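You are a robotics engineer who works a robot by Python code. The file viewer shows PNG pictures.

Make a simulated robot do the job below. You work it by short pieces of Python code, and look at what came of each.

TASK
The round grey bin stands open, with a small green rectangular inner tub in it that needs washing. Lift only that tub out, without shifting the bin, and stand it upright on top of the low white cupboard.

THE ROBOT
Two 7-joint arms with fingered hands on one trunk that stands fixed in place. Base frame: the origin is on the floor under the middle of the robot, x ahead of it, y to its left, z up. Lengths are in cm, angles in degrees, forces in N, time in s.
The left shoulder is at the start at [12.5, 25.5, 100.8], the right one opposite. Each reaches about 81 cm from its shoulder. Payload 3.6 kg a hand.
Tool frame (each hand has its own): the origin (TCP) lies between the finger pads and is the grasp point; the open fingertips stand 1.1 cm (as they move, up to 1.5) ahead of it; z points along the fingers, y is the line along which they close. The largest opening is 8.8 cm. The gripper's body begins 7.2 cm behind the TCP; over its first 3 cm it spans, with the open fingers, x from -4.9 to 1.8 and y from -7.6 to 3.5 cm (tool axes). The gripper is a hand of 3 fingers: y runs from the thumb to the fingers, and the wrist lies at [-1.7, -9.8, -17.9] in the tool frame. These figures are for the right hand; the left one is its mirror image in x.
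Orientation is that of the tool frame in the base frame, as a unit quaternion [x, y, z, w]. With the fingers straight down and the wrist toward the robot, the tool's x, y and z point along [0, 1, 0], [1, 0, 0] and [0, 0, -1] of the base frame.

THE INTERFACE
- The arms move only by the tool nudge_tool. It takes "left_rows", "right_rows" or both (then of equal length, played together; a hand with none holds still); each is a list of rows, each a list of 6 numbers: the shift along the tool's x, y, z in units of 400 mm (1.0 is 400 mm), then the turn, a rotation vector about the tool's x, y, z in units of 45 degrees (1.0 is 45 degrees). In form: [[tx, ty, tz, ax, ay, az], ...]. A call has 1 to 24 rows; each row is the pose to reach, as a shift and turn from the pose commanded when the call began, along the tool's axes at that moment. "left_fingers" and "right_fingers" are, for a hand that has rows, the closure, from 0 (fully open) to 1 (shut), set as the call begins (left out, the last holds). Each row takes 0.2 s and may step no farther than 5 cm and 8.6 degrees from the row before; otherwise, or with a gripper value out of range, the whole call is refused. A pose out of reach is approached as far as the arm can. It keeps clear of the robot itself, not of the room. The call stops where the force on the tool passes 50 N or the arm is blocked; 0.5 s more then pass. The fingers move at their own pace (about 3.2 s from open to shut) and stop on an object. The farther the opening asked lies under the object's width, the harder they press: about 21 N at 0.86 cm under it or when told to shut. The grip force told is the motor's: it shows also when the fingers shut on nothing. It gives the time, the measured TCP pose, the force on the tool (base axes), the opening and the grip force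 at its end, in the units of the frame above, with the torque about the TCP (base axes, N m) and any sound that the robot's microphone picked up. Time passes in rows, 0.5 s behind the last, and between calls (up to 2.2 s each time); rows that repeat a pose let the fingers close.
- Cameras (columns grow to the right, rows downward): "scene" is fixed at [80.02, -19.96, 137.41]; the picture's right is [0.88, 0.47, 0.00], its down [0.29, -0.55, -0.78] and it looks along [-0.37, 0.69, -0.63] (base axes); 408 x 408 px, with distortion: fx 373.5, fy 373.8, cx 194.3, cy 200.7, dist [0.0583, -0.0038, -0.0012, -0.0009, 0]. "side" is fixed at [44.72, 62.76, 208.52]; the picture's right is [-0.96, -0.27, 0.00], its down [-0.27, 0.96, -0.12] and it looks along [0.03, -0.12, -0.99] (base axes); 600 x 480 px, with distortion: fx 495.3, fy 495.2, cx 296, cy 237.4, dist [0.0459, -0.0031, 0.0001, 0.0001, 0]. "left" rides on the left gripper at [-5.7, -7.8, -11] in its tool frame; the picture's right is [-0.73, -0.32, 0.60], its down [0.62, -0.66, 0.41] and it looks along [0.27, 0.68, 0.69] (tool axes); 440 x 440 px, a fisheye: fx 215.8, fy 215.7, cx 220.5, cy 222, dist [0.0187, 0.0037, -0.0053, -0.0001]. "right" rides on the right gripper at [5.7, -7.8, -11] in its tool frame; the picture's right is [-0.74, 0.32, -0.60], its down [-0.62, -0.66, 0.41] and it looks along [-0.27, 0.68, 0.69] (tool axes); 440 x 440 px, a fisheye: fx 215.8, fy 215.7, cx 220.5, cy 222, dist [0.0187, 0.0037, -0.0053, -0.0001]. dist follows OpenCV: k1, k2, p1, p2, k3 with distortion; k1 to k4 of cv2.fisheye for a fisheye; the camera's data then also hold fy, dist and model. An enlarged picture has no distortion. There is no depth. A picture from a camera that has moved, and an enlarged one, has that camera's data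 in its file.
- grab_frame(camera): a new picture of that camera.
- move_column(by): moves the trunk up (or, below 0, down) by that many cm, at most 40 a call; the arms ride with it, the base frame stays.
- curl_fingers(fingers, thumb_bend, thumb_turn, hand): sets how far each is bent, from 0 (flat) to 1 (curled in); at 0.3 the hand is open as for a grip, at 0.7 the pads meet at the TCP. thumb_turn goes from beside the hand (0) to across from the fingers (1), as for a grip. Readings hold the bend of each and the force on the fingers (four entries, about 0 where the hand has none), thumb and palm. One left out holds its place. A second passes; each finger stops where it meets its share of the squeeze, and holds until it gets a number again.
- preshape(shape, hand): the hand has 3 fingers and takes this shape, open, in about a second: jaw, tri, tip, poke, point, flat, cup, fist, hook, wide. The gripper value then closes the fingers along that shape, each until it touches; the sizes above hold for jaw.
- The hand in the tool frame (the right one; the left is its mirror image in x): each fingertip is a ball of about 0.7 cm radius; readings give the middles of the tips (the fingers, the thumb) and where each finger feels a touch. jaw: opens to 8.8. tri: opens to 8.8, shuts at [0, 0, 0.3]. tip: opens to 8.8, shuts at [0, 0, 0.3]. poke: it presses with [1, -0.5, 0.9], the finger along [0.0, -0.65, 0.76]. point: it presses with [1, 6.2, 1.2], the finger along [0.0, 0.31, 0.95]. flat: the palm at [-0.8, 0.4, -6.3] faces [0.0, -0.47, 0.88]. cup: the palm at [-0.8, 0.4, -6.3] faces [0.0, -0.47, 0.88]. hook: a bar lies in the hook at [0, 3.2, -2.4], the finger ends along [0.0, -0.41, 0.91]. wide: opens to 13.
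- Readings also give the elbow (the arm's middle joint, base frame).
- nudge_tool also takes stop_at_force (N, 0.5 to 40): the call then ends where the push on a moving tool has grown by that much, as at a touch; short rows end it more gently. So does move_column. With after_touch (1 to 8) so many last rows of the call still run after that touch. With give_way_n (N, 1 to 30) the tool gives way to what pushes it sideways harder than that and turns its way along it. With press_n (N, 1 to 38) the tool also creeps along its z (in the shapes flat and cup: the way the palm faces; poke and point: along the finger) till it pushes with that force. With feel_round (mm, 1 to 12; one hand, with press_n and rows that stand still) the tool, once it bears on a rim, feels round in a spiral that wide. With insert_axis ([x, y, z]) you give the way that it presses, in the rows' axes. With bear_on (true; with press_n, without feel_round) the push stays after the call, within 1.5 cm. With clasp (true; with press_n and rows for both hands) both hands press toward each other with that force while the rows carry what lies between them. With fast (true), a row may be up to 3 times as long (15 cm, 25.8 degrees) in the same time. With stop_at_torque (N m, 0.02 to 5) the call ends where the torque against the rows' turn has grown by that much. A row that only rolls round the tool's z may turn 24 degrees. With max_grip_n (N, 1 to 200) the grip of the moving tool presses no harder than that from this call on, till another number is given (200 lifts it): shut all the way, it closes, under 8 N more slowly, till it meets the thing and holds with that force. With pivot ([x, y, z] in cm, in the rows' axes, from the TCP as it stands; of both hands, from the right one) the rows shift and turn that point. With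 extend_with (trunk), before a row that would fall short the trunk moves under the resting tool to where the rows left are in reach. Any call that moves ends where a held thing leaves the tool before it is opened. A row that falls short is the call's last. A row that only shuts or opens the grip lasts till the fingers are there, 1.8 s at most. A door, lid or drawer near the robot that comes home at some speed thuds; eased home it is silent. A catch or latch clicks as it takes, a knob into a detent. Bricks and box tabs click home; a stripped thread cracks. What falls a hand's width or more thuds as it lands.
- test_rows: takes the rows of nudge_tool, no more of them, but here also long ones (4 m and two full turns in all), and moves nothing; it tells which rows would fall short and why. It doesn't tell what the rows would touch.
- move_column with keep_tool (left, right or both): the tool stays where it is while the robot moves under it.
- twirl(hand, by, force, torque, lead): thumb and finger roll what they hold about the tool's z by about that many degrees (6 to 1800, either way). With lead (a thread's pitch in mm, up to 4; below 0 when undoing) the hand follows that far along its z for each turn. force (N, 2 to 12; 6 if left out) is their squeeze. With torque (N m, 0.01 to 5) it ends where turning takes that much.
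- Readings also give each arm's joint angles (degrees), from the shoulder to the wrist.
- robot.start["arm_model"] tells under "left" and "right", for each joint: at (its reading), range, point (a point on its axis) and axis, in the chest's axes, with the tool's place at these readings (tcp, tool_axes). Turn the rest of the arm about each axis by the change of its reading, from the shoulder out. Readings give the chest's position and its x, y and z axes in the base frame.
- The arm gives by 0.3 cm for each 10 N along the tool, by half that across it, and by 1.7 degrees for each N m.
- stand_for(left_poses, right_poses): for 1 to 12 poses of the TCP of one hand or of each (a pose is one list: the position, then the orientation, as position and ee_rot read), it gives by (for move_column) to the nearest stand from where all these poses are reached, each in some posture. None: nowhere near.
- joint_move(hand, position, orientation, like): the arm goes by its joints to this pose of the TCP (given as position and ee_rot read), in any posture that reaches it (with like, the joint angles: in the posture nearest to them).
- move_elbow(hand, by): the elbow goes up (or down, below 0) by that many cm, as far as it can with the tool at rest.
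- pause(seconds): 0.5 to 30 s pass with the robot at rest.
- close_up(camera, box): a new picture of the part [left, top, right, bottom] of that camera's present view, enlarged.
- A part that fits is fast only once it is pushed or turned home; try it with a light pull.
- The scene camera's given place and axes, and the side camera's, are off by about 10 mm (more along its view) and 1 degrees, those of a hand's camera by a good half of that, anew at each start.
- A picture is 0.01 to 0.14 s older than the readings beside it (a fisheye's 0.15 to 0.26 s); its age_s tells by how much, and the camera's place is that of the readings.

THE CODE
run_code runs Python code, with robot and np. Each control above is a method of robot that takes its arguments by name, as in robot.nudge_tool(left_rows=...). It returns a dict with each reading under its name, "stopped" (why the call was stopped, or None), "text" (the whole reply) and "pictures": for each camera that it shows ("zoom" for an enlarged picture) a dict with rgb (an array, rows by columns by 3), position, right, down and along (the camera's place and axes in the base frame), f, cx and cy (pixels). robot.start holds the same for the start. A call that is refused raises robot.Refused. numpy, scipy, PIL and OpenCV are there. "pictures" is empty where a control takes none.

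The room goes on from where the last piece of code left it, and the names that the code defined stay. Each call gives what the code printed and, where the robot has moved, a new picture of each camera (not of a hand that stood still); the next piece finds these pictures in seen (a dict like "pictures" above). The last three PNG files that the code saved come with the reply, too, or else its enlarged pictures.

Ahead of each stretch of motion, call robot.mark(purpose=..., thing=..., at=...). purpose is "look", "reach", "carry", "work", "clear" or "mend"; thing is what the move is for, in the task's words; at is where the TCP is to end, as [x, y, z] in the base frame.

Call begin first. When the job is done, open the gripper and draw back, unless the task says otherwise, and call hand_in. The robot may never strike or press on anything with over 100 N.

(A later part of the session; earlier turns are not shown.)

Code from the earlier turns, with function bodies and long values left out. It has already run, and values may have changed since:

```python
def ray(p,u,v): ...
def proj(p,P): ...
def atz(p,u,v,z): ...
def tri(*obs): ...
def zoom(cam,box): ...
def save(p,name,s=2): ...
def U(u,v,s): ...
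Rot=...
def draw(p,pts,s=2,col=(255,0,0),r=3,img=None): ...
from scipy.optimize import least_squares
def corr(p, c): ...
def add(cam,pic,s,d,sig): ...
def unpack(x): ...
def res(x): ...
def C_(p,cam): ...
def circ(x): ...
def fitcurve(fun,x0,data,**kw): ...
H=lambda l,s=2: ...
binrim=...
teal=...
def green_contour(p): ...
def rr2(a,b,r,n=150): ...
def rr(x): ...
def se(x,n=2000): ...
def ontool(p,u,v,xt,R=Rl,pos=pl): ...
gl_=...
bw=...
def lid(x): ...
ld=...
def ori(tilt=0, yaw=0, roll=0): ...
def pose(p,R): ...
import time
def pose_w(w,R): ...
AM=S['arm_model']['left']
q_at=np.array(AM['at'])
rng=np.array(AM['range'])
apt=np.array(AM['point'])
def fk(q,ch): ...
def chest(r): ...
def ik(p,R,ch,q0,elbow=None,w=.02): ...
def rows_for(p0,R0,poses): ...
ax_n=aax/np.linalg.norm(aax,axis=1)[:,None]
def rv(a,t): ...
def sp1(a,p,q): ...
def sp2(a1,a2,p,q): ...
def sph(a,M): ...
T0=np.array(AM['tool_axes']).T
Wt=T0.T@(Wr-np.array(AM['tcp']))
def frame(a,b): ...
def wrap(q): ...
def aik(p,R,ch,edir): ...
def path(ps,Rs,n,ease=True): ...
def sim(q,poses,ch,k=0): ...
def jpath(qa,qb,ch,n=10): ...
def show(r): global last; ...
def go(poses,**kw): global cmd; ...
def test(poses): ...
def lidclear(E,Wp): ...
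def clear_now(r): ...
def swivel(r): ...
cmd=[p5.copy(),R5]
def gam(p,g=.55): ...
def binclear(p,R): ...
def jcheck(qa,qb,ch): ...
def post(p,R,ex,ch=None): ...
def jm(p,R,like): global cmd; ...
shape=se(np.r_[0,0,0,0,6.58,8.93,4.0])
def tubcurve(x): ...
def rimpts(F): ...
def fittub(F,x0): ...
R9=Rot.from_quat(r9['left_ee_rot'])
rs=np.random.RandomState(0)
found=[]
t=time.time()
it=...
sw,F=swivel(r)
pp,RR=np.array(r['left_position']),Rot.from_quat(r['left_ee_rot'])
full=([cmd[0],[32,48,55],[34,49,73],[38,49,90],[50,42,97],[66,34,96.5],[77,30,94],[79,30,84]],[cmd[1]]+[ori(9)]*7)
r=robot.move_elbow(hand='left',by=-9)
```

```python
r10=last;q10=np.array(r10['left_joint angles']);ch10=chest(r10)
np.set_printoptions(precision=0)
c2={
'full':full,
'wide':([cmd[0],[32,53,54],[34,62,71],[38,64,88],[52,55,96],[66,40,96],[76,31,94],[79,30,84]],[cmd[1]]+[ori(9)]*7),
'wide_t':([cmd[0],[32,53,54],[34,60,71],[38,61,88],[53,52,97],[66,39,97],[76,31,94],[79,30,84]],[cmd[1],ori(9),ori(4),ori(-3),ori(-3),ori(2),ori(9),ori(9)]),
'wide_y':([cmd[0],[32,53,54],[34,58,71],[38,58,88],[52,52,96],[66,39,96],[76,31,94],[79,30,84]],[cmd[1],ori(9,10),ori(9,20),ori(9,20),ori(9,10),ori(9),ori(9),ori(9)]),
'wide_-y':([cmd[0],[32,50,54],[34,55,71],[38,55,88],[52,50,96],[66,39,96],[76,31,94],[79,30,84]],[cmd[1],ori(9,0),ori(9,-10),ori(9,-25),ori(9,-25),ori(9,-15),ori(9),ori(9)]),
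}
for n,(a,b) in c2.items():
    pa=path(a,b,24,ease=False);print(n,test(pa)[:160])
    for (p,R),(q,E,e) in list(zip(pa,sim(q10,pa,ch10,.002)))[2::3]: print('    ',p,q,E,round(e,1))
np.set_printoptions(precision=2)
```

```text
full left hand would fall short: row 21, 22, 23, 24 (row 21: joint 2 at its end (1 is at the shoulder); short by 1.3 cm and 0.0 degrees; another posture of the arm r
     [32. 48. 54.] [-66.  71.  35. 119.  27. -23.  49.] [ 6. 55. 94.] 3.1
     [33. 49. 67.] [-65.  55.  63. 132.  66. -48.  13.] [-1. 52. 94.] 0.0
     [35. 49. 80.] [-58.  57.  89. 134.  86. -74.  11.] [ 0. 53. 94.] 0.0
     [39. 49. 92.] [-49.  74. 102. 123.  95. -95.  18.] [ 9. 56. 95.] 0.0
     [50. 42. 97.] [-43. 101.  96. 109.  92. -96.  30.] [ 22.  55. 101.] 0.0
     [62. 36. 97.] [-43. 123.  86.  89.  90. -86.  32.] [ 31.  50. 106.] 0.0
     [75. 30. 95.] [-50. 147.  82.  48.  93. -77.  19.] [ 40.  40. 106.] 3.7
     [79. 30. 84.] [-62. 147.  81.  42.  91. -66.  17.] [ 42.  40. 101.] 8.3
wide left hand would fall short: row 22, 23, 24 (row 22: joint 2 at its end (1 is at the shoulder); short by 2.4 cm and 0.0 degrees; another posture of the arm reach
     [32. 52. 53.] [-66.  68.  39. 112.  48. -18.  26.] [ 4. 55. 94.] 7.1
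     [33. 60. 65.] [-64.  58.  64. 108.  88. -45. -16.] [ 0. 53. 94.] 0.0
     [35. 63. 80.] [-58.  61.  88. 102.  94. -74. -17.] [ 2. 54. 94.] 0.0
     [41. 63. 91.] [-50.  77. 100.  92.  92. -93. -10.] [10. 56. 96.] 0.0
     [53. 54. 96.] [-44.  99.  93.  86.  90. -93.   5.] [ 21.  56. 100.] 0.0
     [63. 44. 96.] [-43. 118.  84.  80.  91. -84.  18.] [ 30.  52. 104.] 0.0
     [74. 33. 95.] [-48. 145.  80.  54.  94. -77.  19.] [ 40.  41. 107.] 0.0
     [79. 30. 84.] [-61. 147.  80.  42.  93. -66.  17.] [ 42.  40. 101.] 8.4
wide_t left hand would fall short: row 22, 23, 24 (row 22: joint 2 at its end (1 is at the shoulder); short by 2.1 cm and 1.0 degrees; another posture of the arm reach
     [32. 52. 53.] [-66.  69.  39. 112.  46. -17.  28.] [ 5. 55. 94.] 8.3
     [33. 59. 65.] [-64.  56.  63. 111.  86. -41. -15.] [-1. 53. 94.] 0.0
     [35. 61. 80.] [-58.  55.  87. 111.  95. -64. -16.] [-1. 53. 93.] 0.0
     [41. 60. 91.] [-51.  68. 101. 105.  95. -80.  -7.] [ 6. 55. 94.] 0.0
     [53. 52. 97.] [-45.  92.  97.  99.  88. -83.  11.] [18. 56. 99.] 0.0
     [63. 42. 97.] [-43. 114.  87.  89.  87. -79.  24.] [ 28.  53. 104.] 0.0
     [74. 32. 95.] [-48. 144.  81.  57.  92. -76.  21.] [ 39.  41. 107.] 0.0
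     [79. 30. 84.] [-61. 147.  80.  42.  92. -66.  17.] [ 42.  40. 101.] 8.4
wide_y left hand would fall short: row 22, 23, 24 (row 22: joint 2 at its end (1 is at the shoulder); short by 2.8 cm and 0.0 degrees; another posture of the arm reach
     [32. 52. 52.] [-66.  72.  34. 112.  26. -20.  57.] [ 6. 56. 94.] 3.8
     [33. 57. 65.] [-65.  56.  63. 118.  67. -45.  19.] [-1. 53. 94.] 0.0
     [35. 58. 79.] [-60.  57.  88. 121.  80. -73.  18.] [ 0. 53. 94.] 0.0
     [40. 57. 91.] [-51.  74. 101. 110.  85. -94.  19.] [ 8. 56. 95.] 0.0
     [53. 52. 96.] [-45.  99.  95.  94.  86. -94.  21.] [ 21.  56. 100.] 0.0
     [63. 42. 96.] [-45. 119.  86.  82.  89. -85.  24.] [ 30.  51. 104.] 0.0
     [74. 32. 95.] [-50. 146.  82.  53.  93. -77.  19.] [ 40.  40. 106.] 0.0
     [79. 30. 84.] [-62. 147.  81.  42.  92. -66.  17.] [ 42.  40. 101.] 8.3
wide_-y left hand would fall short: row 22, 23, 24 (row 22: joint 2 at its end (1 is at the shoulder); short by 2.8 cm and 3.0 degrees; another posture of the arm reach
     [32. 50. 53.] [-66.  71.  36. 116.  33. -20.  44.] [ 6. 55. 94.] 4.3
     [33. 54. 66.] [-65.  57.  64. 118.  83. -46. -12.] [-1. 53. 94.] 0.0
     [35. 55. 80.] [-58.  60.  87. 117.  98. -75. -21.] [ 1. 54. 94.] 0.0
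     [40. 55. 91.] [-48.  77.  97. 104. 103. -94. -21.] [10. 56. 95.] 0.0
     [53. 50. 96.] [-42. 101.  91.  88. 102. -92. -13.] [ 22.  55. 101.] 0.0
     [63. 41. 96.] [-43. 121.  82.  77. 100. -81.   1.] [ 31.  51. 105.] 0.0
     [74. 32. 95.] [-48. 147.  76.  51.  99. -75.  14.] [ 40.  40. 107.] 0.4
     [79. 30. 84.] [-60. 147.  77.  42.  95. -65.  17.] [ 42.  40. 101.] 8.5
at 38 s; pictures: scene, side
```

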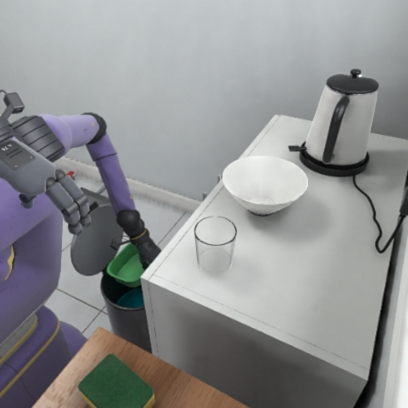

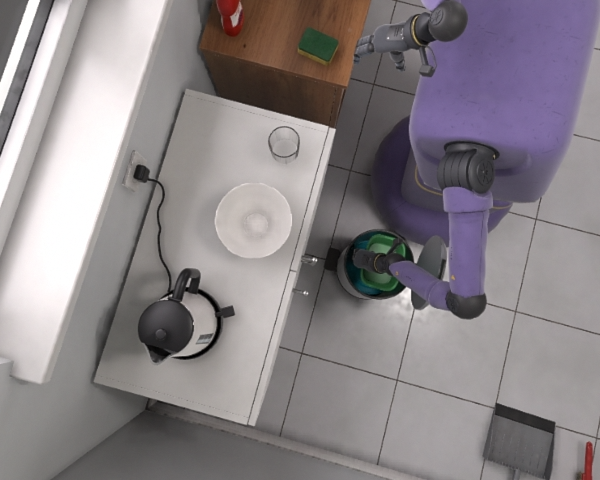

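```python
np.set_printoptions(precision=0)
for qs in ([-34.4,41,8,104.8,33.5,-25,8.9],[-31.4,29.9,16,104.8,42.5,-32.8,-11]):
  for n in ('full','wide_t'):
    pa=path(*c2[n],24,ease=False);print(n)
    for (p,R),(q,E,e) in list(zip(pa,sim(qs,pa,ch10,.002)))[2::3]: print('    ',p,q,E,round(e,1))
rs=np.random.RandomState(1);found=[];t=time.time()
for it in range(70):
    y1=rs.uniform(38,56);y2=rs.uniform(38,66);y3=rs.uniform(42,68);a1=rs.uniform(-30,40);a2=rs.uniform(-40,50);a3=rs.uniform(-40,40);ti=rs.uniform(-10,9);ro=rs.uniform(-12,12)
    a=[cmd[0],[36,y1,50],[35 if y2>44 else 38,y2,72],[39,y3,89],[52,(y3+36)/2,97],[66,35,97],[76,31,94],[78,30,84]];b=[cmd[1],ori(9,a1),ori((9+ti)/2,a2,ro),ori(ti,a3,ro),ori(ti,a3/2),ori((ti+9)/2),ori(9),ori(9)]
    tt=test(path(a,b,24,ease=False))
    if tt.startswith('every'): found.append((a,b));print('OK',np.round([y1,y2,y3,a1,a2,a3,ti,ro]))
    if time.time()-t>35: break
print(it,len(found));np.set_printoptions(precision=2)
```

```text
full
     [32. 48. 54.] [-46.  53.  28. 119.  47. -37.  14.] [-0. 51. 87.] 0.0
     [33. 49. 67.] [-55.  52.  58. 132.  66. -55.   9.] [-2. 51. 91.] 0.0
     [35. 49. 80.] [-49.  57.  84. 134.  85. -80.  11.] [ 1. 53. 91.] 0.0
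     [39. 49. 92.] [-40.  75.  95. 123.  94. -98.  18.] [10. 56. 94.] 0.0
     [50. 42. 97.] [-35. 101.  87. 109.  93. -94.  30.] [ 21.  55. 102.] 0.0
     [62. 36. 97.] [-38. 123.  78.  89.  93. -83.  32.] [ 31.  50. 107.] 0.0
     [75. 30. 95.] [-48. 147.  77.  48.  97. -75.  19.] [ 40.  40. 107.] 4.0
     [79. 30. 84.] [-61. 147.  78.  42.  94. -65.  17.] [ 42.  40. 101.] 8.5
wide_t
     [32. 52. 53.] [-51.  60.  29. 110.  57. -27.   8.] [ 2. 53. 89.] 0.0
     [33. 59. 65.] [-61.  55.  62. 111.  85. -43. -15.] [-1. 52. 93.] 0.0
     [35. 61. 80.] [-56.  55.  86. 111.  94. -66. -15.] [-1. 53. 92.] 0.0
     [41. 60. 91.] [-49.  68.  99. 105.  94. -81.  -7.] [ 6. 55. 94.] 0.0
     [53. 52. 97.] [-43.  92.  95.  99.  88. -83.  11.] [18. 56. 99.] 0.0
     [63. 42. 97.] [-42. 114.  84.  89.  87. -78.  24.] [ 28.  53. 104.] 0.0
     [74. 32. 95.] [-48. 144.  79.  57.  94. -75.  21.] [ 39.  41. 107.] 0.0
     [79. 30. 84.] [-61. 147.  79.  42.  93. -65.  17.] [ 42.  40. 101.] 8.4
full
     [32. 48. 54.] [-35.  40.  30. 119.  50. -49.  -1.] [-3. 47. 81.] 0.0
     [33. 49. 67.] [-41.  45.  54. 132.  64. -66.   3.] [-2. 49. 85.] 0.0
     [35. 49. 80.] [-36.  56.  77. 134.  82. -88.  10.] [ 2. 53. 87.] 0.0
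     [39. 49. 92.] [ -26.   75.   84.  123.   92. -101.   18.] [11. 56. 93.] 0.0
     [50. 42. 97.] [-24. 101.  75. 109.  95. -92.  30.] [ 21.  55. 103.] 0.0
     [62. 36. 97.] [-31. 124.  68.  89.  97. -78.  31.] [ 30.  50. 109.] 0.0
     [75. 30. 95.] [-45. 147.  69.  49. 103. -73.  18.] [ 40.  40. 108.] 4.6
     [79. 30. 84.] [-59. 147.  74.  42.  98. -64.  17.] [ 41.  40. 102.] 8.7
wide_t
     [32. 52. 53.] [-37.  46.  31. 110.  59. -43.  -8.] [-1. 49. 83.] 0.0
     [33. 59. 65.] [-44.  49.  58. 111.  79. -57. -18.] [-2. 50. 87.] 0.0
     [35. 61. 80.] [-41.  54.  80. 111.  88. -76. -15.] [ 1. 52. 88.] 0.0
     [41. 60. 91.] [-33.  69.  89. 105.  90. -87.  -7.] [ 7. 55. 91.] 0.0
     [53. 52. 97.] [-30.  92.  81.  99.  89. -82.  11.] [17. 56. 99.] 0.0
     [63. 42. 97.] [-32. 115.  71.  89.  91. -74.  24.] [ 27.  53. 106.] 0.0
     [74. 32. 95.] [-43. 145.  69.  57. 101. -71.  20.] [ 39.  41. 109.] 0.0
     [79. 30. 84.] [-59. 147.  73.  42.  98. -63.  17.] [ 41.  40. 102.] 8.7
23 0
at 38 s; pictures: scene, side
```

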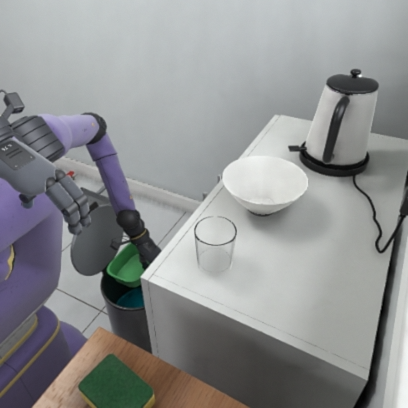

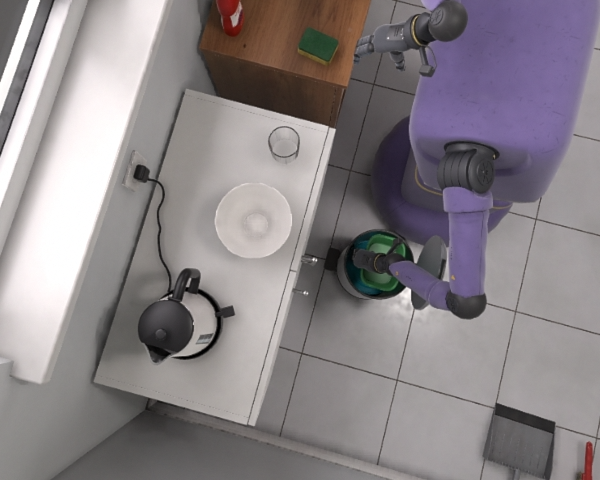

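```python
Kx=[np.array([[0,-a[2],a[1]],[a[2],0,-a[0]],[-a[1],a[0],0]]) for a in ax_n]
def fkb(Q,ch):
    cp,cR=ch;n=len(Q);R=np.tile(np.eye(3),(n,1,1));t=np.zeros((n,3));pts=[]
    for i in range(7):
        pts.append(R@apt[i]+t);a=np.radians(Q[:,i]-q_at[i])[:,None,None]
        Ri=np.eye(3)+np.sin(a)*Kx[i]+(1-np.cos(a))*(Kx[i]@Kx[i])
        t=t+np.einsum('nij,nj->ni',R,apt[i]-Ri@apt[i]);R=R@Ri
    return (R@np.array(AM['tcp'])+t)@cR.T+cp,cR@R@T0,pts[3]@cR.T+cp,pts[5]@cR.T+cp
base=se(np.r_[0,0,-5.9,0,5.3,7.2,4.0])
TB=R9.inv().apply(np.vstack([shape[::125],base[::125]])+[-5.64,0,2.55]);TB=np.vstack([TB,[[-2,4.4,-3],[2,4.4,-3],[4.7,3,-7.5],[-2,3.5,-7.5]]])
up_t=R9.inv().apply([0,0,1])
def dbox(P,lo,hi):
    d=np.maximum(np.array(lo)-P,P-np.array(hi));return np.linalg.norm(np.maximum(d,0),axis=-1)+np.minimum(d.max(-1),0)
def dcyl(P,c,r,top):
    d=np.stack([np.hypot(P[...,0]-c[0],P[...,1]-c[1])-r,P[...,2]-top],-1);return np.linalg.norm(np.maximum(d,0),axis=-1)+np.minimum(d.max(-1),0)
def room(P):
    return np.min([dbox(P,[46.6,17,0],[89,97,80]),dbox(P,[42,51,62],[47,63,76]),dbox(P,[3,32,30],[8,57,62.5]),dcyl(P,[20,44.6],12.3,35.2),dcyl(P,bw,9.4,88.8),dcyl(P,gl_,4,89.4),dcyl(P,[72,76],14,104),dbox(P,[84,-50,114],[95,95,120]),dbox(P,[-20,-21,0],[28,21,115])],axis=0)
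def legs(Qs,m=12):
    t=np.linspace(0,1,m+1)[1:,None];return np.vstack([Qs[:1]]+[a*(1-t)+b*t for a,b in zip(Qs[:-1],Qs[1:])])
def evalq(Q,ch):
    p,R,E,Wp=fkb(Q,ch);P=np.einsum('nij,kj->nki',R,TB)+p[:,None];u=R@up_t
    arm=np.min([room(E*(1-a)+Wp*a) for a in (0,.25,.5,.75,1)],axis=0)-4.8
    return p,R,E,room(P).min(1),arm,u
def plan(N,qF,init):
    def f(x):
        Qs=np.vstack([q10,x.reshape(-1,7),qF]);Q=legs(Qs);p,R,E,c,arm,u=evalq(Q,ch10)
        need=np.minimum(6,3.3+np.arange(len(c))*.7)
        return np.r_[np.degrees(u[:,:2]).ravel()*.35,np.maximum(need-c,0)*6,np.maximum(5-arm,0)*5,np.diff(p,axis=0).ravel()*1.2,np.diff(Qs,axis=0).ravel()*.03,np.degrees(R[:,1,1])*.08]
    s=least_squares(f,init.ravel(),bounds=(np.tile(rng[:,0]+5,N),np.tile(rng[:,1]-5,N)));return np.vstack([q10,s.x.reshape(-1,7),qF]),s.cost
def report(Qs,ch=None):
    Q=legs(Qs);p,R,E,c,arm,u=evalq(Q,ch or ch10);print(Qs.round())
    for i in range(0,len(Q),3): print('   ',i,p[i].round(),'el',E[i].round(),'clear %.1f arm %.1f tilt %.0f yaw %.0f'%(c[i],arm[i],np.degrees(np.arccos(u[i,2])),np.degrees(np.arctan2(R[i,1,1],R[i,0,1]))))
pF=np.array([74,31,97.]);qF=[q for q in aik(pF,ori(9),ch10,[0,1,-.3])[0] if q[1]<90 and q[5]<0][0];print(qF)
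plans={}
for N,init in ((1,[[-20,60,75,125,85,-100,10]]),(2,[[-45,48,65,125,75,-65,0],[20,72,35,105,85,-105,10]]),(3,[[-45,48,55,125,70,-55,0],[-10,60,65,118,85,-100,5],[60,72,-10,100,85,-105,15]])):
    Qs,c=plan(N,qF,np.array(init,float));plans[N]=Qs;print('N',N,c);report(Qs)
```

```text
[121.73  30.43 -71.95  50.14  73.51 -89.37  17.75]
N 1 11401.090743401319
[[ -34.   62.  -10.  105.   -8.  -19.   70.]
 [ -17.   57.  114.  139.  156. -110.   -2.]
 [ 122.   30.  -72.   50.   74.  -89.   18.]]
code36:33: RuntimeWarning: invalid value encountered in arccos
  for i in range(0,len(Q),3): print('   ',i,p[i].round(),'el',E[i].round(),'clear %.1f arm %.1f tilt %.0f yaw %.0f'%(c[i],arm[i],np.degrees(np.arccos(u[i,2])),np.degrees(np.arctan2(R[i,1,1],R[i,0,1]))))
    0 [26. 44. 42.] el [ 4. 53. 85.] clear 3.8 arm 3.9 tilt nan yaw 0
    3 [41. 51. 56.] el [ 5. 53. 85.] clear -0.4 arm 5.4 tilt 8 yaw 24
    6 [45. 48. 75.] el [ 6. 53. 86.] clear -2.0 arm 12.1 tilt 22 yaw 19
    9 [36. 40. 92.] el [ 6. 53. 86.] clear 11.9 arm 18.6 tilt 30 yaw -12
    12 [18. 35. 96.] el [ 5. 53. 86.] clear 10.1 arm 18.3 tilt 17 yaw -56
    15 [31. 41. 97.] el [15. 51. 79.] clear 14.9 arm 13.1 tilt 50 yaw -39
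    18 [50. 36. 96.] el [29. 48. 80.] clear 0.7 arm 6.2 tilt 61 yaw -32
    21 [65. 25. 93.] el [39. 43. 90.] clear -0.4 arm 3.3 tilt 42 yaw -30
    24 [74. 31. 97.] el [ 42.  39. 104.] clear 4.5 arm 12.1 tilt nan yaw -0
N 2 580.5405905884612
[[ -34.   62.  -10.  105.   -8.  -19.   70.]
 [ -61.   46.   85.  139.  105.  -82.  -40.]
 [ 114.   89.  -45.  139.   97. -110.   56.]
 [ 122.   30.  -72.   50.   74.  -89.   18.]]
    0 [26. 44. 42.] el [ 4. 53. 85.] clear 3.8 arm 3.9 tilt nan yaw 0
    3 [31. 50. 49.] el [ 2. 52. 86.] clear 9.5 arm 10.0 tilt 6 yaw 9
    6 [31. 51. 57.] el [-0. 52. 88.] clear 5.7 arm 10.7 tilt 8 yaw 4
    9 [30. 49. 67.] el [-3. 51. 90.] clear 6.2 arm 14.5 tilt 8 yaw -16
    12 [25. 44. 77.] el [-5. 50. 93.] clear 11.9 arm 22.6 tilt 6 yaw -47
    15 [34. 35. 79.] el [ 7. 53. 84.] clear 7.7 arm 15.5 tilt 13 yaw -48
    18 [38. 31. 84.] el [18. 55. 86.] clear 5.9 arm 15.0 tilt 8 yaw -45
    21 [39. 33. 91.] el [21. 56. 95.] clear 6.3 arm 11.1 tilt 5 yaw -22
    24 [38. 38. 97.] el [17. 57. 99.] clear 7.0 arm 10.8 tilt 7 yaw 12
    27 [ 48.  37. 100.] el [ 24.  55. 100.] clear 8.9 arm 17.2 tilt 6 yaw 4
    30 [ 58.  35. 101.] el [ 32.  51. 101.] clear 7.6 arm 17.2 tilt 9 yaw 1
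    33 [67. 33. 99.] el [ 37.  46. 102.] clear 6.4 arm 14.2 tilt 7 yaw -1
    36 [74. 31. 97.] el [ 42.  39. 104.] clear 4.5 arm 12.1 tilt nan yaw -0
N 3 276.666629545819
[[ -34.   62.  -10.  105.   -8.  -19.   70.]
 [ -56.   37.   62.  139.   74.  -59.  -13.]
 [ -14.   71.   73.  139.   87. -107.   30.]
 [ 131.   76.  -70.  115.   91. -107.   41.]
 [ 122.   30.  -72.   50.   74.  -89.   18.]]
    0 [26. 44. 42.] el [ 4. 53. 85.] clear 3.8 arm 3.9 tilt nan yaw 0
    3 [30. 46. 47.] el [ 1. 51. 85.] clear 8.1 arm 7.4 tilt 3 yaw 7
    6 [31. 47. 53.] el [-2. 50. 86.] clear 8.1 arm 11.2 tilt 2 yaw 8
    9 [30. 48. 60.] el [-5. 48. 87.] clear 7.6 arm 14.8 tilt nan yaw 2
    12 [27. 46. 68.] el [-8. 46. 89.] clear 8.2 arm 19.1 tilt nan yaw -11
    15 [32. 45. 72.] el [-3. 50. 87.] clear 6.0 arm 17.4 tilt 2 yaw -10
    18 [35. 44. 77.] el [ 2. 52. 86.] clear 6.3 arm 18.2 tilt 2 yaw -8
    21 [37. 44. 82.] el [ 7. 54. 87.] clear 6.9 arm 19.4 tilt 1 yaw -4
    24 [37. 44. 89.] el [11. 56. 90.] clear 9.6 arm 18.0 tilt 5 yaw 3
    27 [41. 41. 90.] el [17. 56. 89.] clear 6.3 arm 18.3 tilt 2 yaw -3
    30 [45. 38. 92.] el [22. 55. 92.] clear 6.8 arm 17.8 tilt 3 yaw -6
    33 [47. 37. 96.] el [24. 55. 97.] clear 6.2 arm 17.4 tilt nan yaw -3
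    36 [48. 40. 99.] el [ 23.  55. 101.] clear 8.5 arm 18.4 tilt 3 yaw 5
    39 [ 55.  38. 101.] el [ 29.  52. 103.] clear 8.5 arm 20.3 tilt 0 yaw 3
    42 [ 63.  36. 101.] el [ 34.  49. 104.] clear 8.4 arm 17.5 tilt 2 yaw 1
    45 [ 69.  34. 100.] el [ 38.  44. 104.] clear 6.9 arm 15.1 tilt 2 yaw 0
    48 [74. 31. 97.] el [ 42.  39. 104.] clear 4.5 arm 12.1 tilt nan yaw -0
at 38 s; pictures: none, as the robot has not moved
```

```python
def leg_plan(qa,ch,goal):
    def f(x):
        Qs=np.vstack([qa,x]);Q=legs(Qs,16);p,R,E,c,arm,u=evalq(Q,ch)
        return np.r_[np.degrees(u[:,:2]).ravel()*.35,np.maximum(7-c,0)*6,np.maximum(5-arm,0)*5,np.diff(p,axis=0).ravel()*1.0,np.degrees(R[:,1,1])*.08,(p[-1]-goal)*[.4,.5,1],max(108-x[0],0),max(x[1]-78,0),np.maximum(min(p[0,2],p[-1,2])-2-p[:,2],0)*4]
    s=least_squares(f,[120,72,-60,105,88,-100,35],bounds=(rng[:,0]+5,rng[:,1]-5));return np.vstack([qa,s.x])
pa=path([cmd[0],[31,46,53],[33,47.5,70],[35,47.5,88]],[cmd[1]]+[ori(9)]*3,20);tt=test(pa);print(tt)
qe=sim(q10,pa,ch10,.002)[-1][0];Qs=leg_plan(qe,ch10,np.array([55,38,99]));report(Qs)
ev=evalq(legs(Qs),ch10)
if tt.startswith('every row') and ev[3].min()>5 and ev[5][:,2].min()>.96:
    robot.mark(purpose='carry',thing='green tub',at=[35,47.5,88])
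    r=go(pa)
```

```text
every row is in reach
left fingertips at the last pose, as now bent (base frame): [[35.3, 46.5, 87.7], [35.3, 48.5, 87.7], [34.2, 47.5, 87.9]]
[[ -45.   64.   97.  133.   94.  -94.   17.]
 [ 107.   81.  -42.  132.   93. -110.   45.]]
    0 [35. 48. 88.] el [ 4. 55. 92.] clear 10.9 arm 23.4 tilt nan yaw -0
    3 [39. 42. 88.] el [11. 55. 88.] clear 7.1 arm 20.5 tilt 9 yaw -7
    6 [42. 37. 90.] el [19. 55. 89.] clear 7.6 arm 17.7 tilt 7 yaw -13
    9 [43. 35. 94.] el [22. 56. 94.] clear 8.4 arm 14.0 tilt 1 yaw -10
    12 [42. 37. 97.] el [21. 56. 99.] clear 8.5 arm 11.8 tilt 8 yaw -0
t 42.0 stopped None | pos [34.89, 47.52, 87.97] rpy [-0.08  8.84 -0.01]
   left_force [-0.4, -0.3, -0.6]
   left_ft_torque [-0.03, -0.04, 0.0]
   left_width 0.01
   left_grasp_force 20.6
   left_finger forces [9.7, 9.1, 0.0, 0.0, 18.7, 0.0]
   left_fingertips [[-1.03, 0.36, 0.31], [0.94, 0.44, 0.3], [-0.02, -0.92, 0.19]]
   left_joint angles [-42.3, 63.4, 96.7, 133.3, 94.7, -95.4, 16.9]
   left_elbow [3.98, 54.76, 91.5]
   chest position [12.76, 0.08, 97.21]
   right_position [40.69, 7.42, 101.59]
   right_elbow [41.21, -20.36, 112.62]
   extra {'left_touch': [[-0.99, -0.06, 0.3], [0.84, -0.09, 0.26], [0.06, -0.35, 0.23]], "left joints allow a turn about the tool's z of": [100.0, -50.0]}
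at 42 s; pictures: scene, left, side
```

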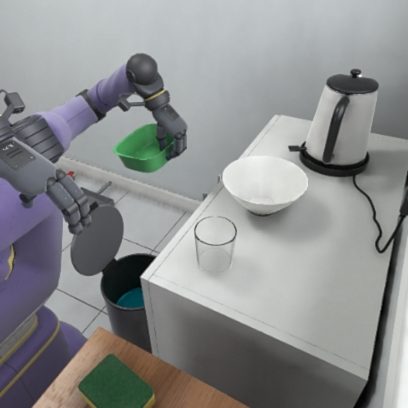

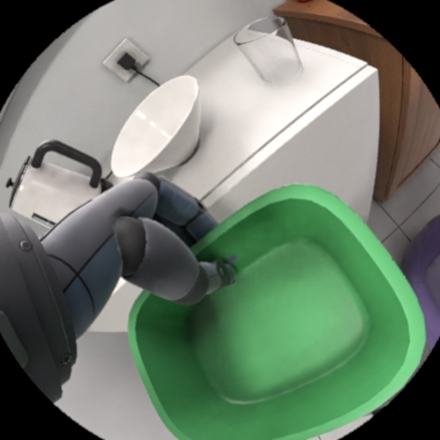

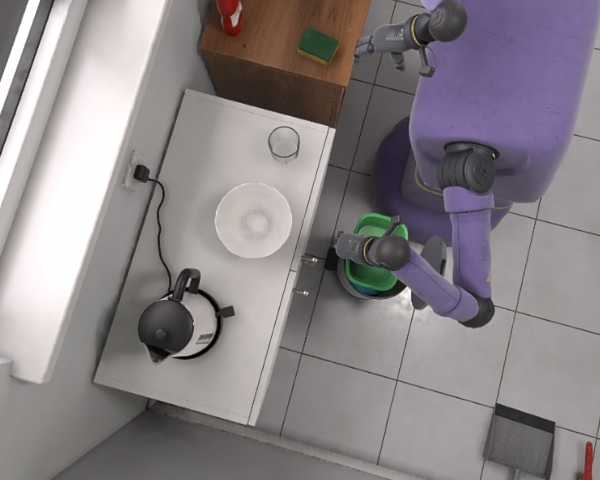

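```python
r11=last;F11=seen['left'];q11=np.array(r11['left_joint angles']);ch11=chest(r11);p11=np.array(r11['left_position']);R11=Rot.from_quat(r11['left_ee_rot'])
Zt=C_(zoom('scene',[108,105,192,189]),'scene');Zu=C_(zoom('side',[325,205,437,295]),'side');Zv=C_(zoom('right',[0,110,90,260]),'right')
t11=np.r_[p11+[-5.64,0,2.55],0,-1.5,1]
for p,n in ((Zt,'a'),(Zu,'b'),(Zv,'c')):
    im=draw(p,tubcurve(t11)[::25],r=2);im=draw(p,Rot.from_rotvec(np.radians(t11[3:])).apply(base[::30])+t11[:3],r=2,img=im,col=(255,255,0));save(im,n+'.png',1)
Qs=leg_plan(q11,ch11,np.array([60,38,100]));report(Qs);print(fk(Qs[1],ch11)[0])
```

```text
[[ -42.   63.   97.  133.   95.  -95.   17.]
 [ 107.   80.  -41.  129.   93. -110.   41.]]
    0 [35. 47. 88.] el [ 4. 55. 92.] clear 11.4 arm 23.2 tilt nan yaw 0
    3 [39. 42. 88.] el [12. 55. 88.] clear 7.3 arm 20.5 tilt 9 yaw -8
    6 [42. 37. 91.] el [19. 55. 89.] clear 7.7 arm 18.2 tilt 7 yaw -13
    9 [43. 36. 94.] el [22. 56. 94.] clear 8.7 arm 14.9 tilt 2 yaw -11
    12 [43. 38. 98.] el [21. 56. 99.] clear 9.5 arm 13.1 tilt 7 yaw -1
[42.58 37.8  97.46]
at 42 s; pictures: a.png, b.png, c.png
```

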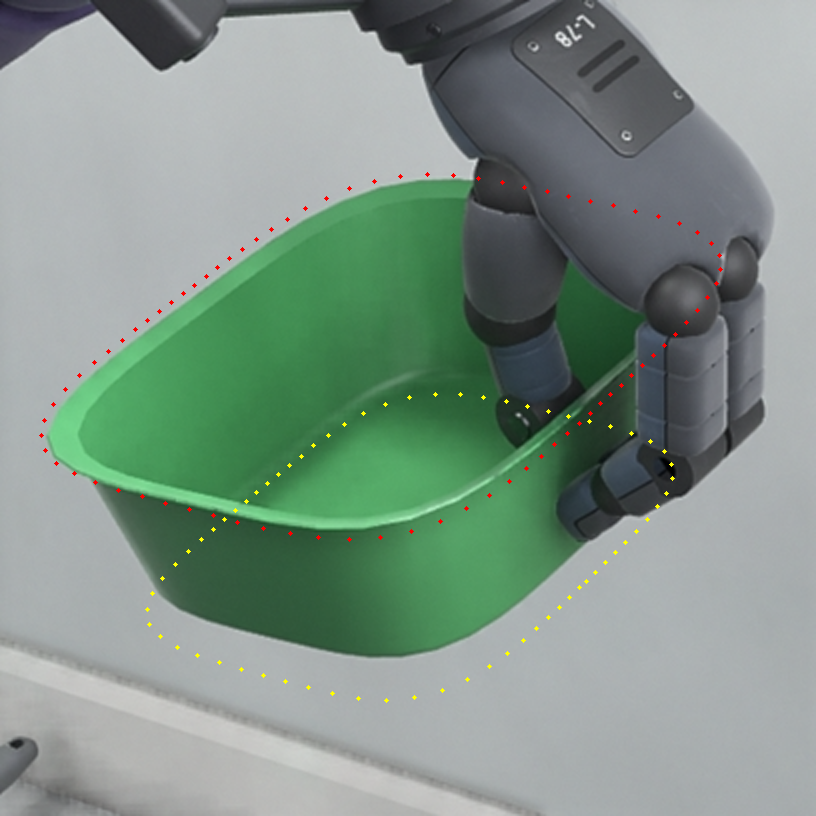

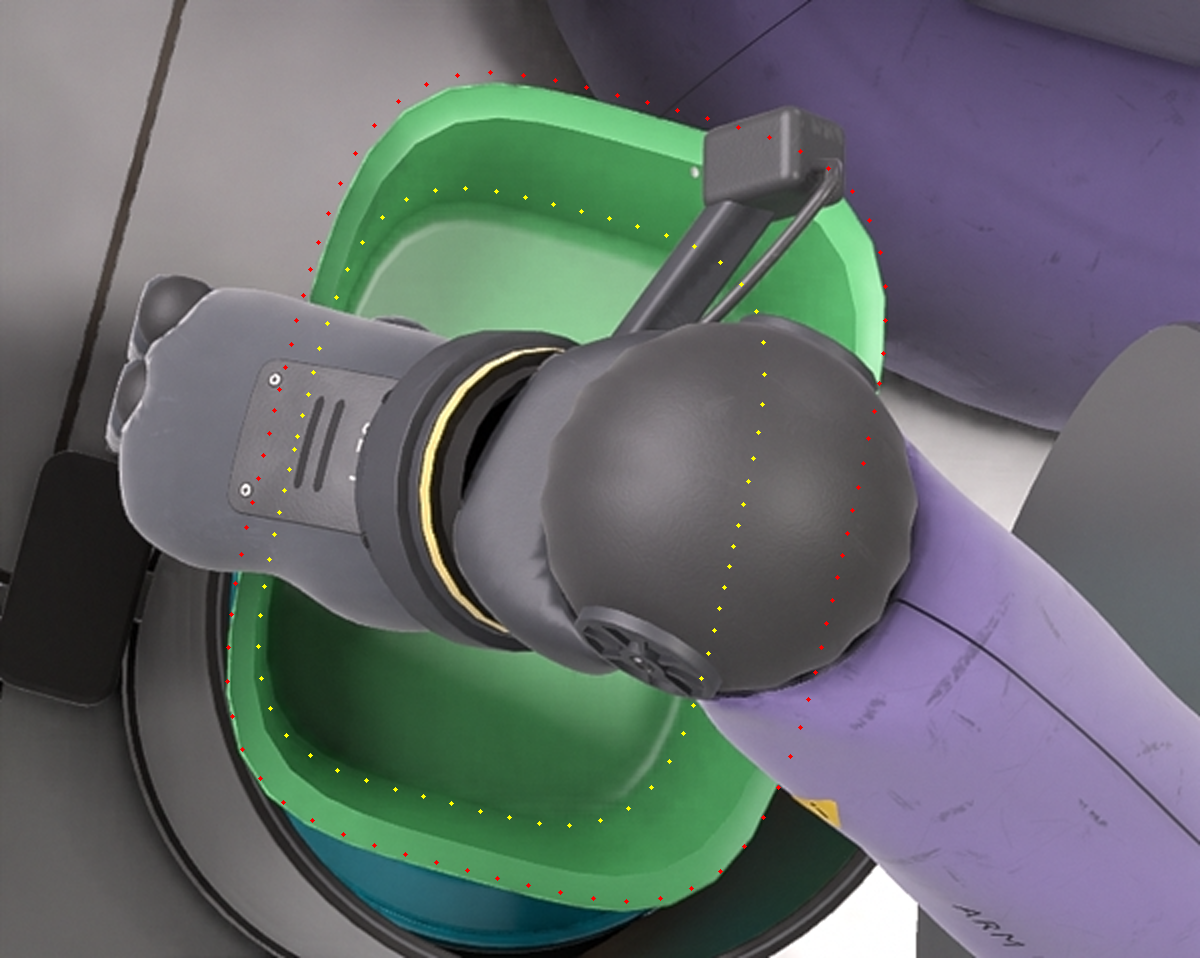

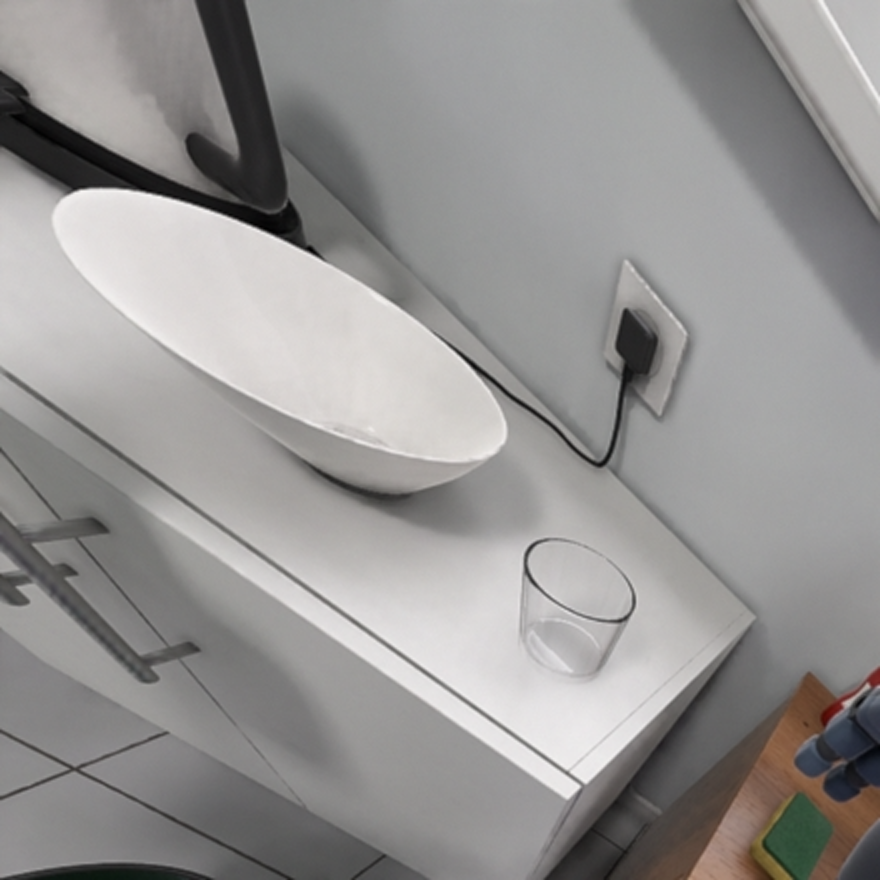

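```python
pE,RE,_=fk(Qs[1],ch11)
robot.mark(purpose='carry',thing='green tub',at=[78.5,29.5,82.6])
r=jm(pE,RE,Qs[1])
over=path([cmd[0],[56,33,97.5],[70,30.2,96.5],[77,29.5,94.3],[78.5,29.5,89.5],[78.5,29.5,84.2]],[cmd[1]]+[ori(10)]*5,22)
print(test(over+[(np.array([78.5,29.5,82]),ori(10))]))
o=sim(r['left_joint angles'],over,chest(r),.002);Q=np.array([a[0] for a in o]);ev=evalq(Q,chest(r))
for i in range(0,22,2): print(ev[0][i],Q[i].round(),ev[2][i],ev[3][i].round(1),ev[4][i].round(1))
```

```text
t 49.0 stopped None | pos [42.61, 37.84, 97.46] rpy [ 7.    6.49 -1.15]
   left_force [0.8, 0.6, 0.2]
   left_ft_torque [-0.01, -0.03, 0.0]
   left_width 0.01
   left_grasp_force 21.1
   left_finger forces [9.8, 9.0, 0.0, 0.0, 18.8, 0.0]
   left_fingertips [[-1.03, 0.36, 0.31], [0.94, 0.44, 0.3], [-0.02, -0.92, 0.19]]
   left_joint angles [106.5, 80.2, -39.0, 130.0, 94.1, -111.0, 42.1]
   left_elbow [21.51, 55.92, 98.77]
   chest position [12.81, 0.2, 97.14]
   right_position [40.69, 7.42, 101.59]
   right_elbow [41.01, -20.27, 112.4]
   extra {'left_touch': [[-0.95, -0.12, 0.3], [0.94, -0.08, 0.29], [-0.01, -0.28, 0.21]]}
swivel -118.06641356259084 lid 40.738475671041
every row is in reach
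left fingertips at the last pose, as now bent (base frame): [[78.8, 28.5, 81.6], [78.8, 30.5, 81.6], [77.6, 29.5, 82.0]]
[43.43 37.43 97.46] [ 105.   78.  -39.  128.   92. -111.   42.] [22.88 55.6  98.34] 9.7 13.3
[46.05 36.34 97.48] [ 104.   72.  -40.  124.   89. -113.   43.] [25.96 54.57 97.94] 8.6 14.1
[49.71 34.94 97.5 ] [ 104.   65.  -41.  117.   84. -114.   43.] [29.53 52.9  97.53] 6.9 16.0
[54.18 33.5  97.5 ] [ 104.   57.  -43.  108.   79. -113.   41.] [33.04 50.64 97.27] 4.7 14.5
[59.25 32.2  97.43] [ 106.   49.  -46.   97.   72. -112.   37.] [36.32 47.83 97.41] 4.7 11.9
[64.7  31.04 97.08] [ 107.   41.  -48.   84.   66. -108.   31.] [39.23 44.5  97.94] 4.4 10.0
[70.09 30.19 96.49] [ 110.   33.  -50.   67.   60. -103.   23.] [41.68 40.63 99.  ] 3.9 9.7
[75.63 29.58 95.16] [114.  22. -51.  44.  54. -94.  13.] [ 43.78  35.3  101.03] 3.8 10.1
[78.09 29.5  92.02] [114.  17. -50.  31.  51. -88.   7.] [ 44.55  32.6  101.  ] 5.2 7.9
[78.5  29.5  87.96] [108.  19. -48.  36.  49. -85.   9.] [44.63 33.42 98.02] 4.4 7.1
[78.5  29.5  85.13] [104.  20. -46.  40.  48. -84.  10.] [44.48 34.03 95.82] 1.8 5.1
at 49 s; pictures: scene, left, side
```

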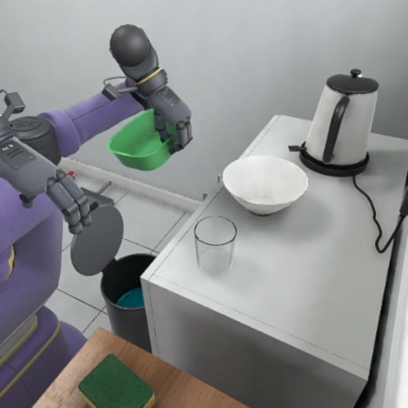

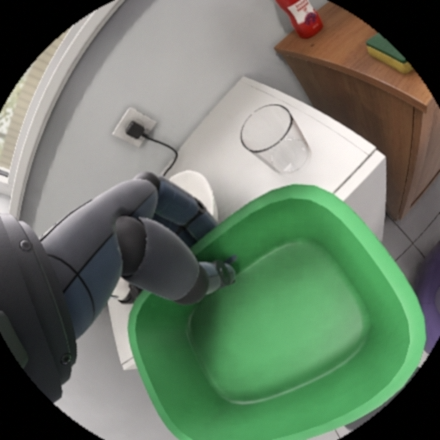

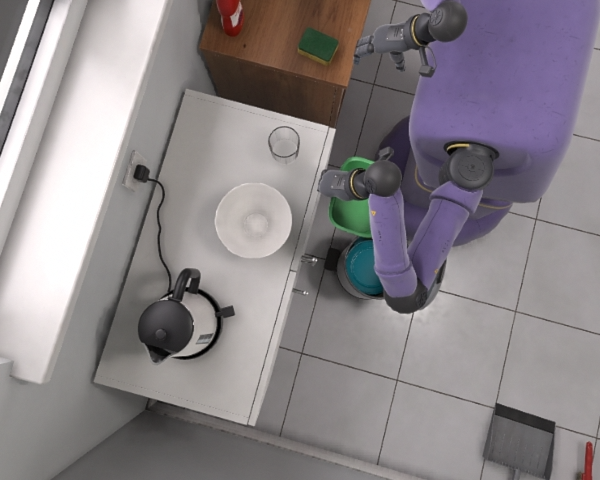

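```python
robot.mark(purpose='carry',thing='green tub',at=[78.5,29.5,82.6])
r=go(over)
ev=evalq(np.array([r['left_joint angles']]),chest(r));print('arm clearance',ev[4])
```

```text
t 54.5 stopped None | pos [78.51, 29.61, 84.27] rpy [ 0.17 10.06  0.1 ]
   left_force [0.1, 0.1, 0.6]
   left_ft_torque [-0.02, -0.05, 0.0]
   left_width 0.01
   left_grasp_force 21.1
   left_finger forces [9.8, 9.2, 0.0, 0.0, 19.0, 0.0]
   left_fingertips [[-1.03, 0.36, 0.31], [0.94, 0.44, 0.3], [-0.02, -0.92, 0.19]]
   left_joint angles [106.8, 24.5, -63.3, 43.7, 62.0, -80.0, 15.4]
   left_elbow [43.95, 35.9, 96.79]
   chest position [13.0, 0.15, 97.19]
   right_position [40.69, 7.42, 101.59]
   right_elbow [40.97, -20.52, 112.56]
   extra {'left_touch': [[-1.02, -0.12, 0.29], [0.91, -0.13, 0.31], [0.0, -0.3, 0.15]], "left joints allow a turn about the tool's z of": [20.0, -50.0]}
arm clearance [6.41]
at 55 s; pictures: scene, left, side
```

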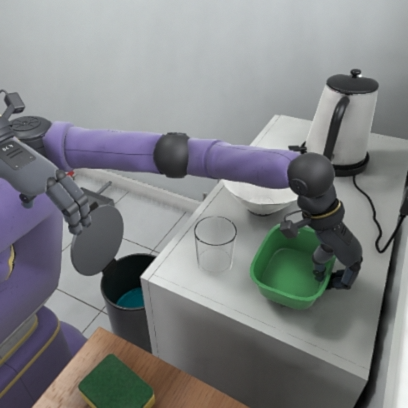

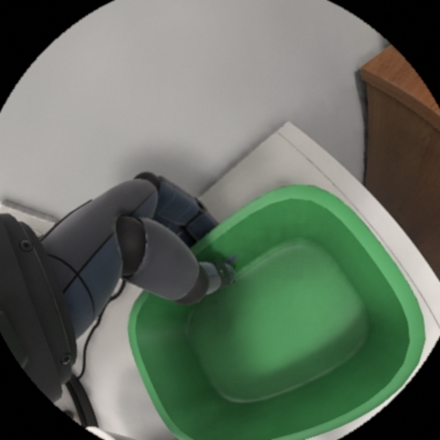

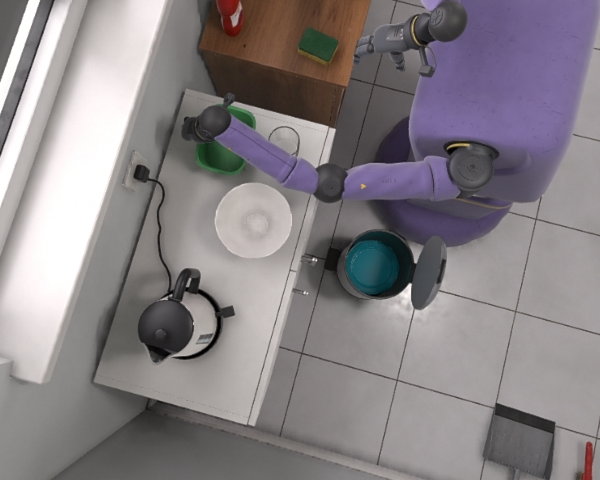

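```python
F12=seen['left']
r=go([(np.array([78.5,29.5,z]),ori(10)) for z in (83.8,83.4,83.05,82.8,82.6,82.45,82.3,82.15)],stop_at_force=3)
Zw=zoom('scene',[235,200,375,340])
```

```text
t 56.8 stopped stopped in row 8 (left hand): the force on the tool changed by as much as was asked; the commanded pose now lies on the row's line, as far along as the tool got | pos [78.55, 29.6, 82.49] rpy [ 0.17 10.06  0.1 ]
   left_force [-0.1, 0.6, 0.6]
   left_ft_torque [0.01, 0.05, 0.0]
   left_width 0.01
   left_grasp_force 20.9
   left_finger forces [9.2, 8.9, 0.0, 0.1, 18.1, 0.0]
   left_fingertips [[-1.03, 0.36, 0.31], [0.94, 0.44, 0.3], [-0.02, -0.92, 0.19]]
   left_joint angles [104.8, 25.0, -63.1, 44.8, 61.4, -78.7, 16.0]
   left_elbow [43.68, 35.97, 96.06]
   chest position [12.99, 0.14, 97.19]
   right_position [40.7, 7.41, 101.58]
   right_elbow [40.97, -20.52, 112.56]
   extra {'left_touch': [[-0.96, -0.11, 0.32], [0.84, -0.09, 0.27], [-0.02, -0.29, 0.21]], "left joints allow a turn about the tool's z of": [20.0, -50.0], 'stopped in row 8 (left hand)': "the force on the tool changed by as much as was asked; the commanded pose now lies on the row's line, as far along as the tool got"}
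at 57 s; pictures: scene, left, side, 257_zoom.png
```

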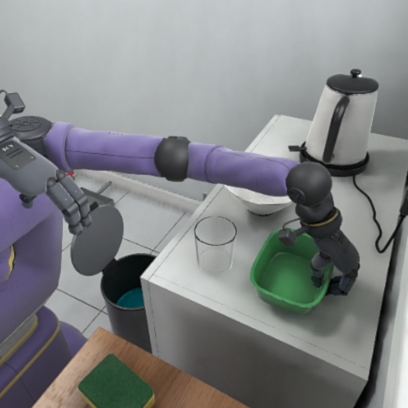

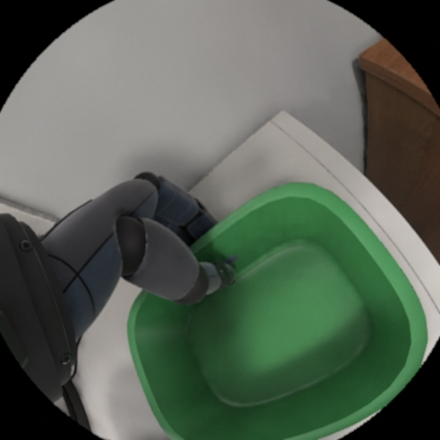

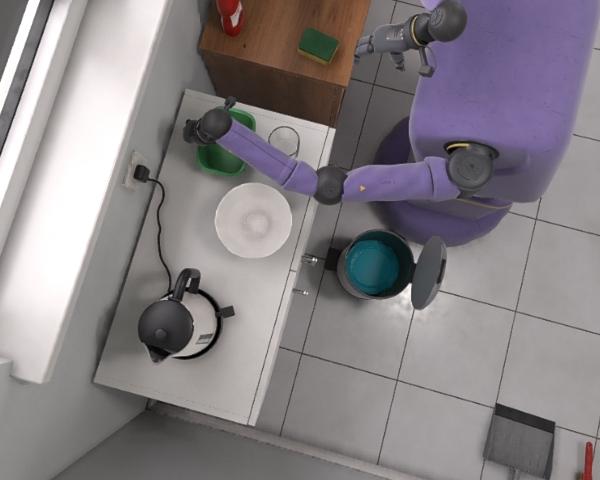

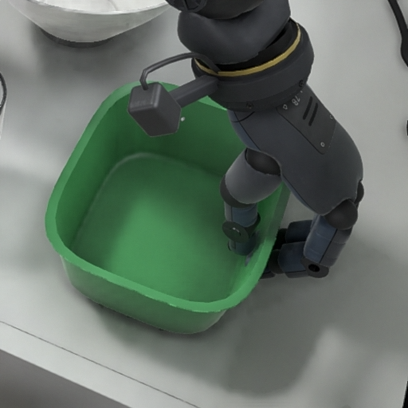

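```python
back=[(cmd[0],cmd[1])]*7+path([cmd[0],[78.3,29.6,89.5],[74,30.5,96.5],[62,35,100.5],[52,40,102]],[cmd[1],ori(9),ori(4),ori(-2),ori(-5)],17)
tt=test(back);print(tt)
if tt.startswith('every row'):
    robot.mark(purpose='clear',thing='green tub',at=[52,40,102])
    r=go(back,left_fingers=0.0)
    Zx=C_(zoom('scene',[180,140,370,330]),'scene');Zy=C_(zoom('side',[160,80,360,270]),'side');Zz=C_(zoom('side',[330,215,470,327]),'side')
    for p,n in ((Zx,'a'),(Zy,'b')):
        im=draw(p,circ(gl_)[::60],r=2);im=draw(p,circ(bw)[::40],r=2,img=im);im=draw(p,tubcurve(np.r_[72.8,29.6,85.15,0,0,1])[::40],r=2,img=im);save(im,n+'.png',1)
    im=draw(Zz,circ(binrim)[::20],r=2);im=draw(Zz,lid(ld)[::20],r=2,img=im);im=draw(Zz,circ(teal)[::30],r=1,img=im,col=(255,0,255));save(im,'c.png',1)
```

```text
every row is in reach
left fingertips at the last pose, as now bent (base frame): [[52.4, 39.0, 101.6], [52.4, 41.0, 101.6], [51.1, 40.0, 101.6]]
t 63.7 stopped None | pos [51.84, 39.99, 101.8] rpy [-0.31 -5.03 -0.23]
   left_force [0.6, -0.2, -0.2]
   left_ft_torque [-0.01, 0.03, -0.01]
   left_width 8.26
   left_grasp_force 0.0
   left_finger forces [0.0, 0.0, 0.0, 0.1, 0.1, 0.0]
   left_fingertips [[-1.01, 5.19, 0.41], [0.99, 5.19, 0.38], [0.07, -5.26, 0.07]]
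   left_joint angles [109.7, 75.2, -43.5, 113.8, 83.8, -99.1, 33.9]
   left_elbow [24.3, 55.17, 98.96]
   chest position [12.89, 0.2, 97.0]
   right_position [40.7, 7.41, 101.59]
   right_elbow [40.93, -20.61, 112.42]
   extra {"left joints allow a turn about the tool's z of": [110.0, -80.0]}
at 64 s; pictures: scene, left, side, a.png, b.png, c.png
```

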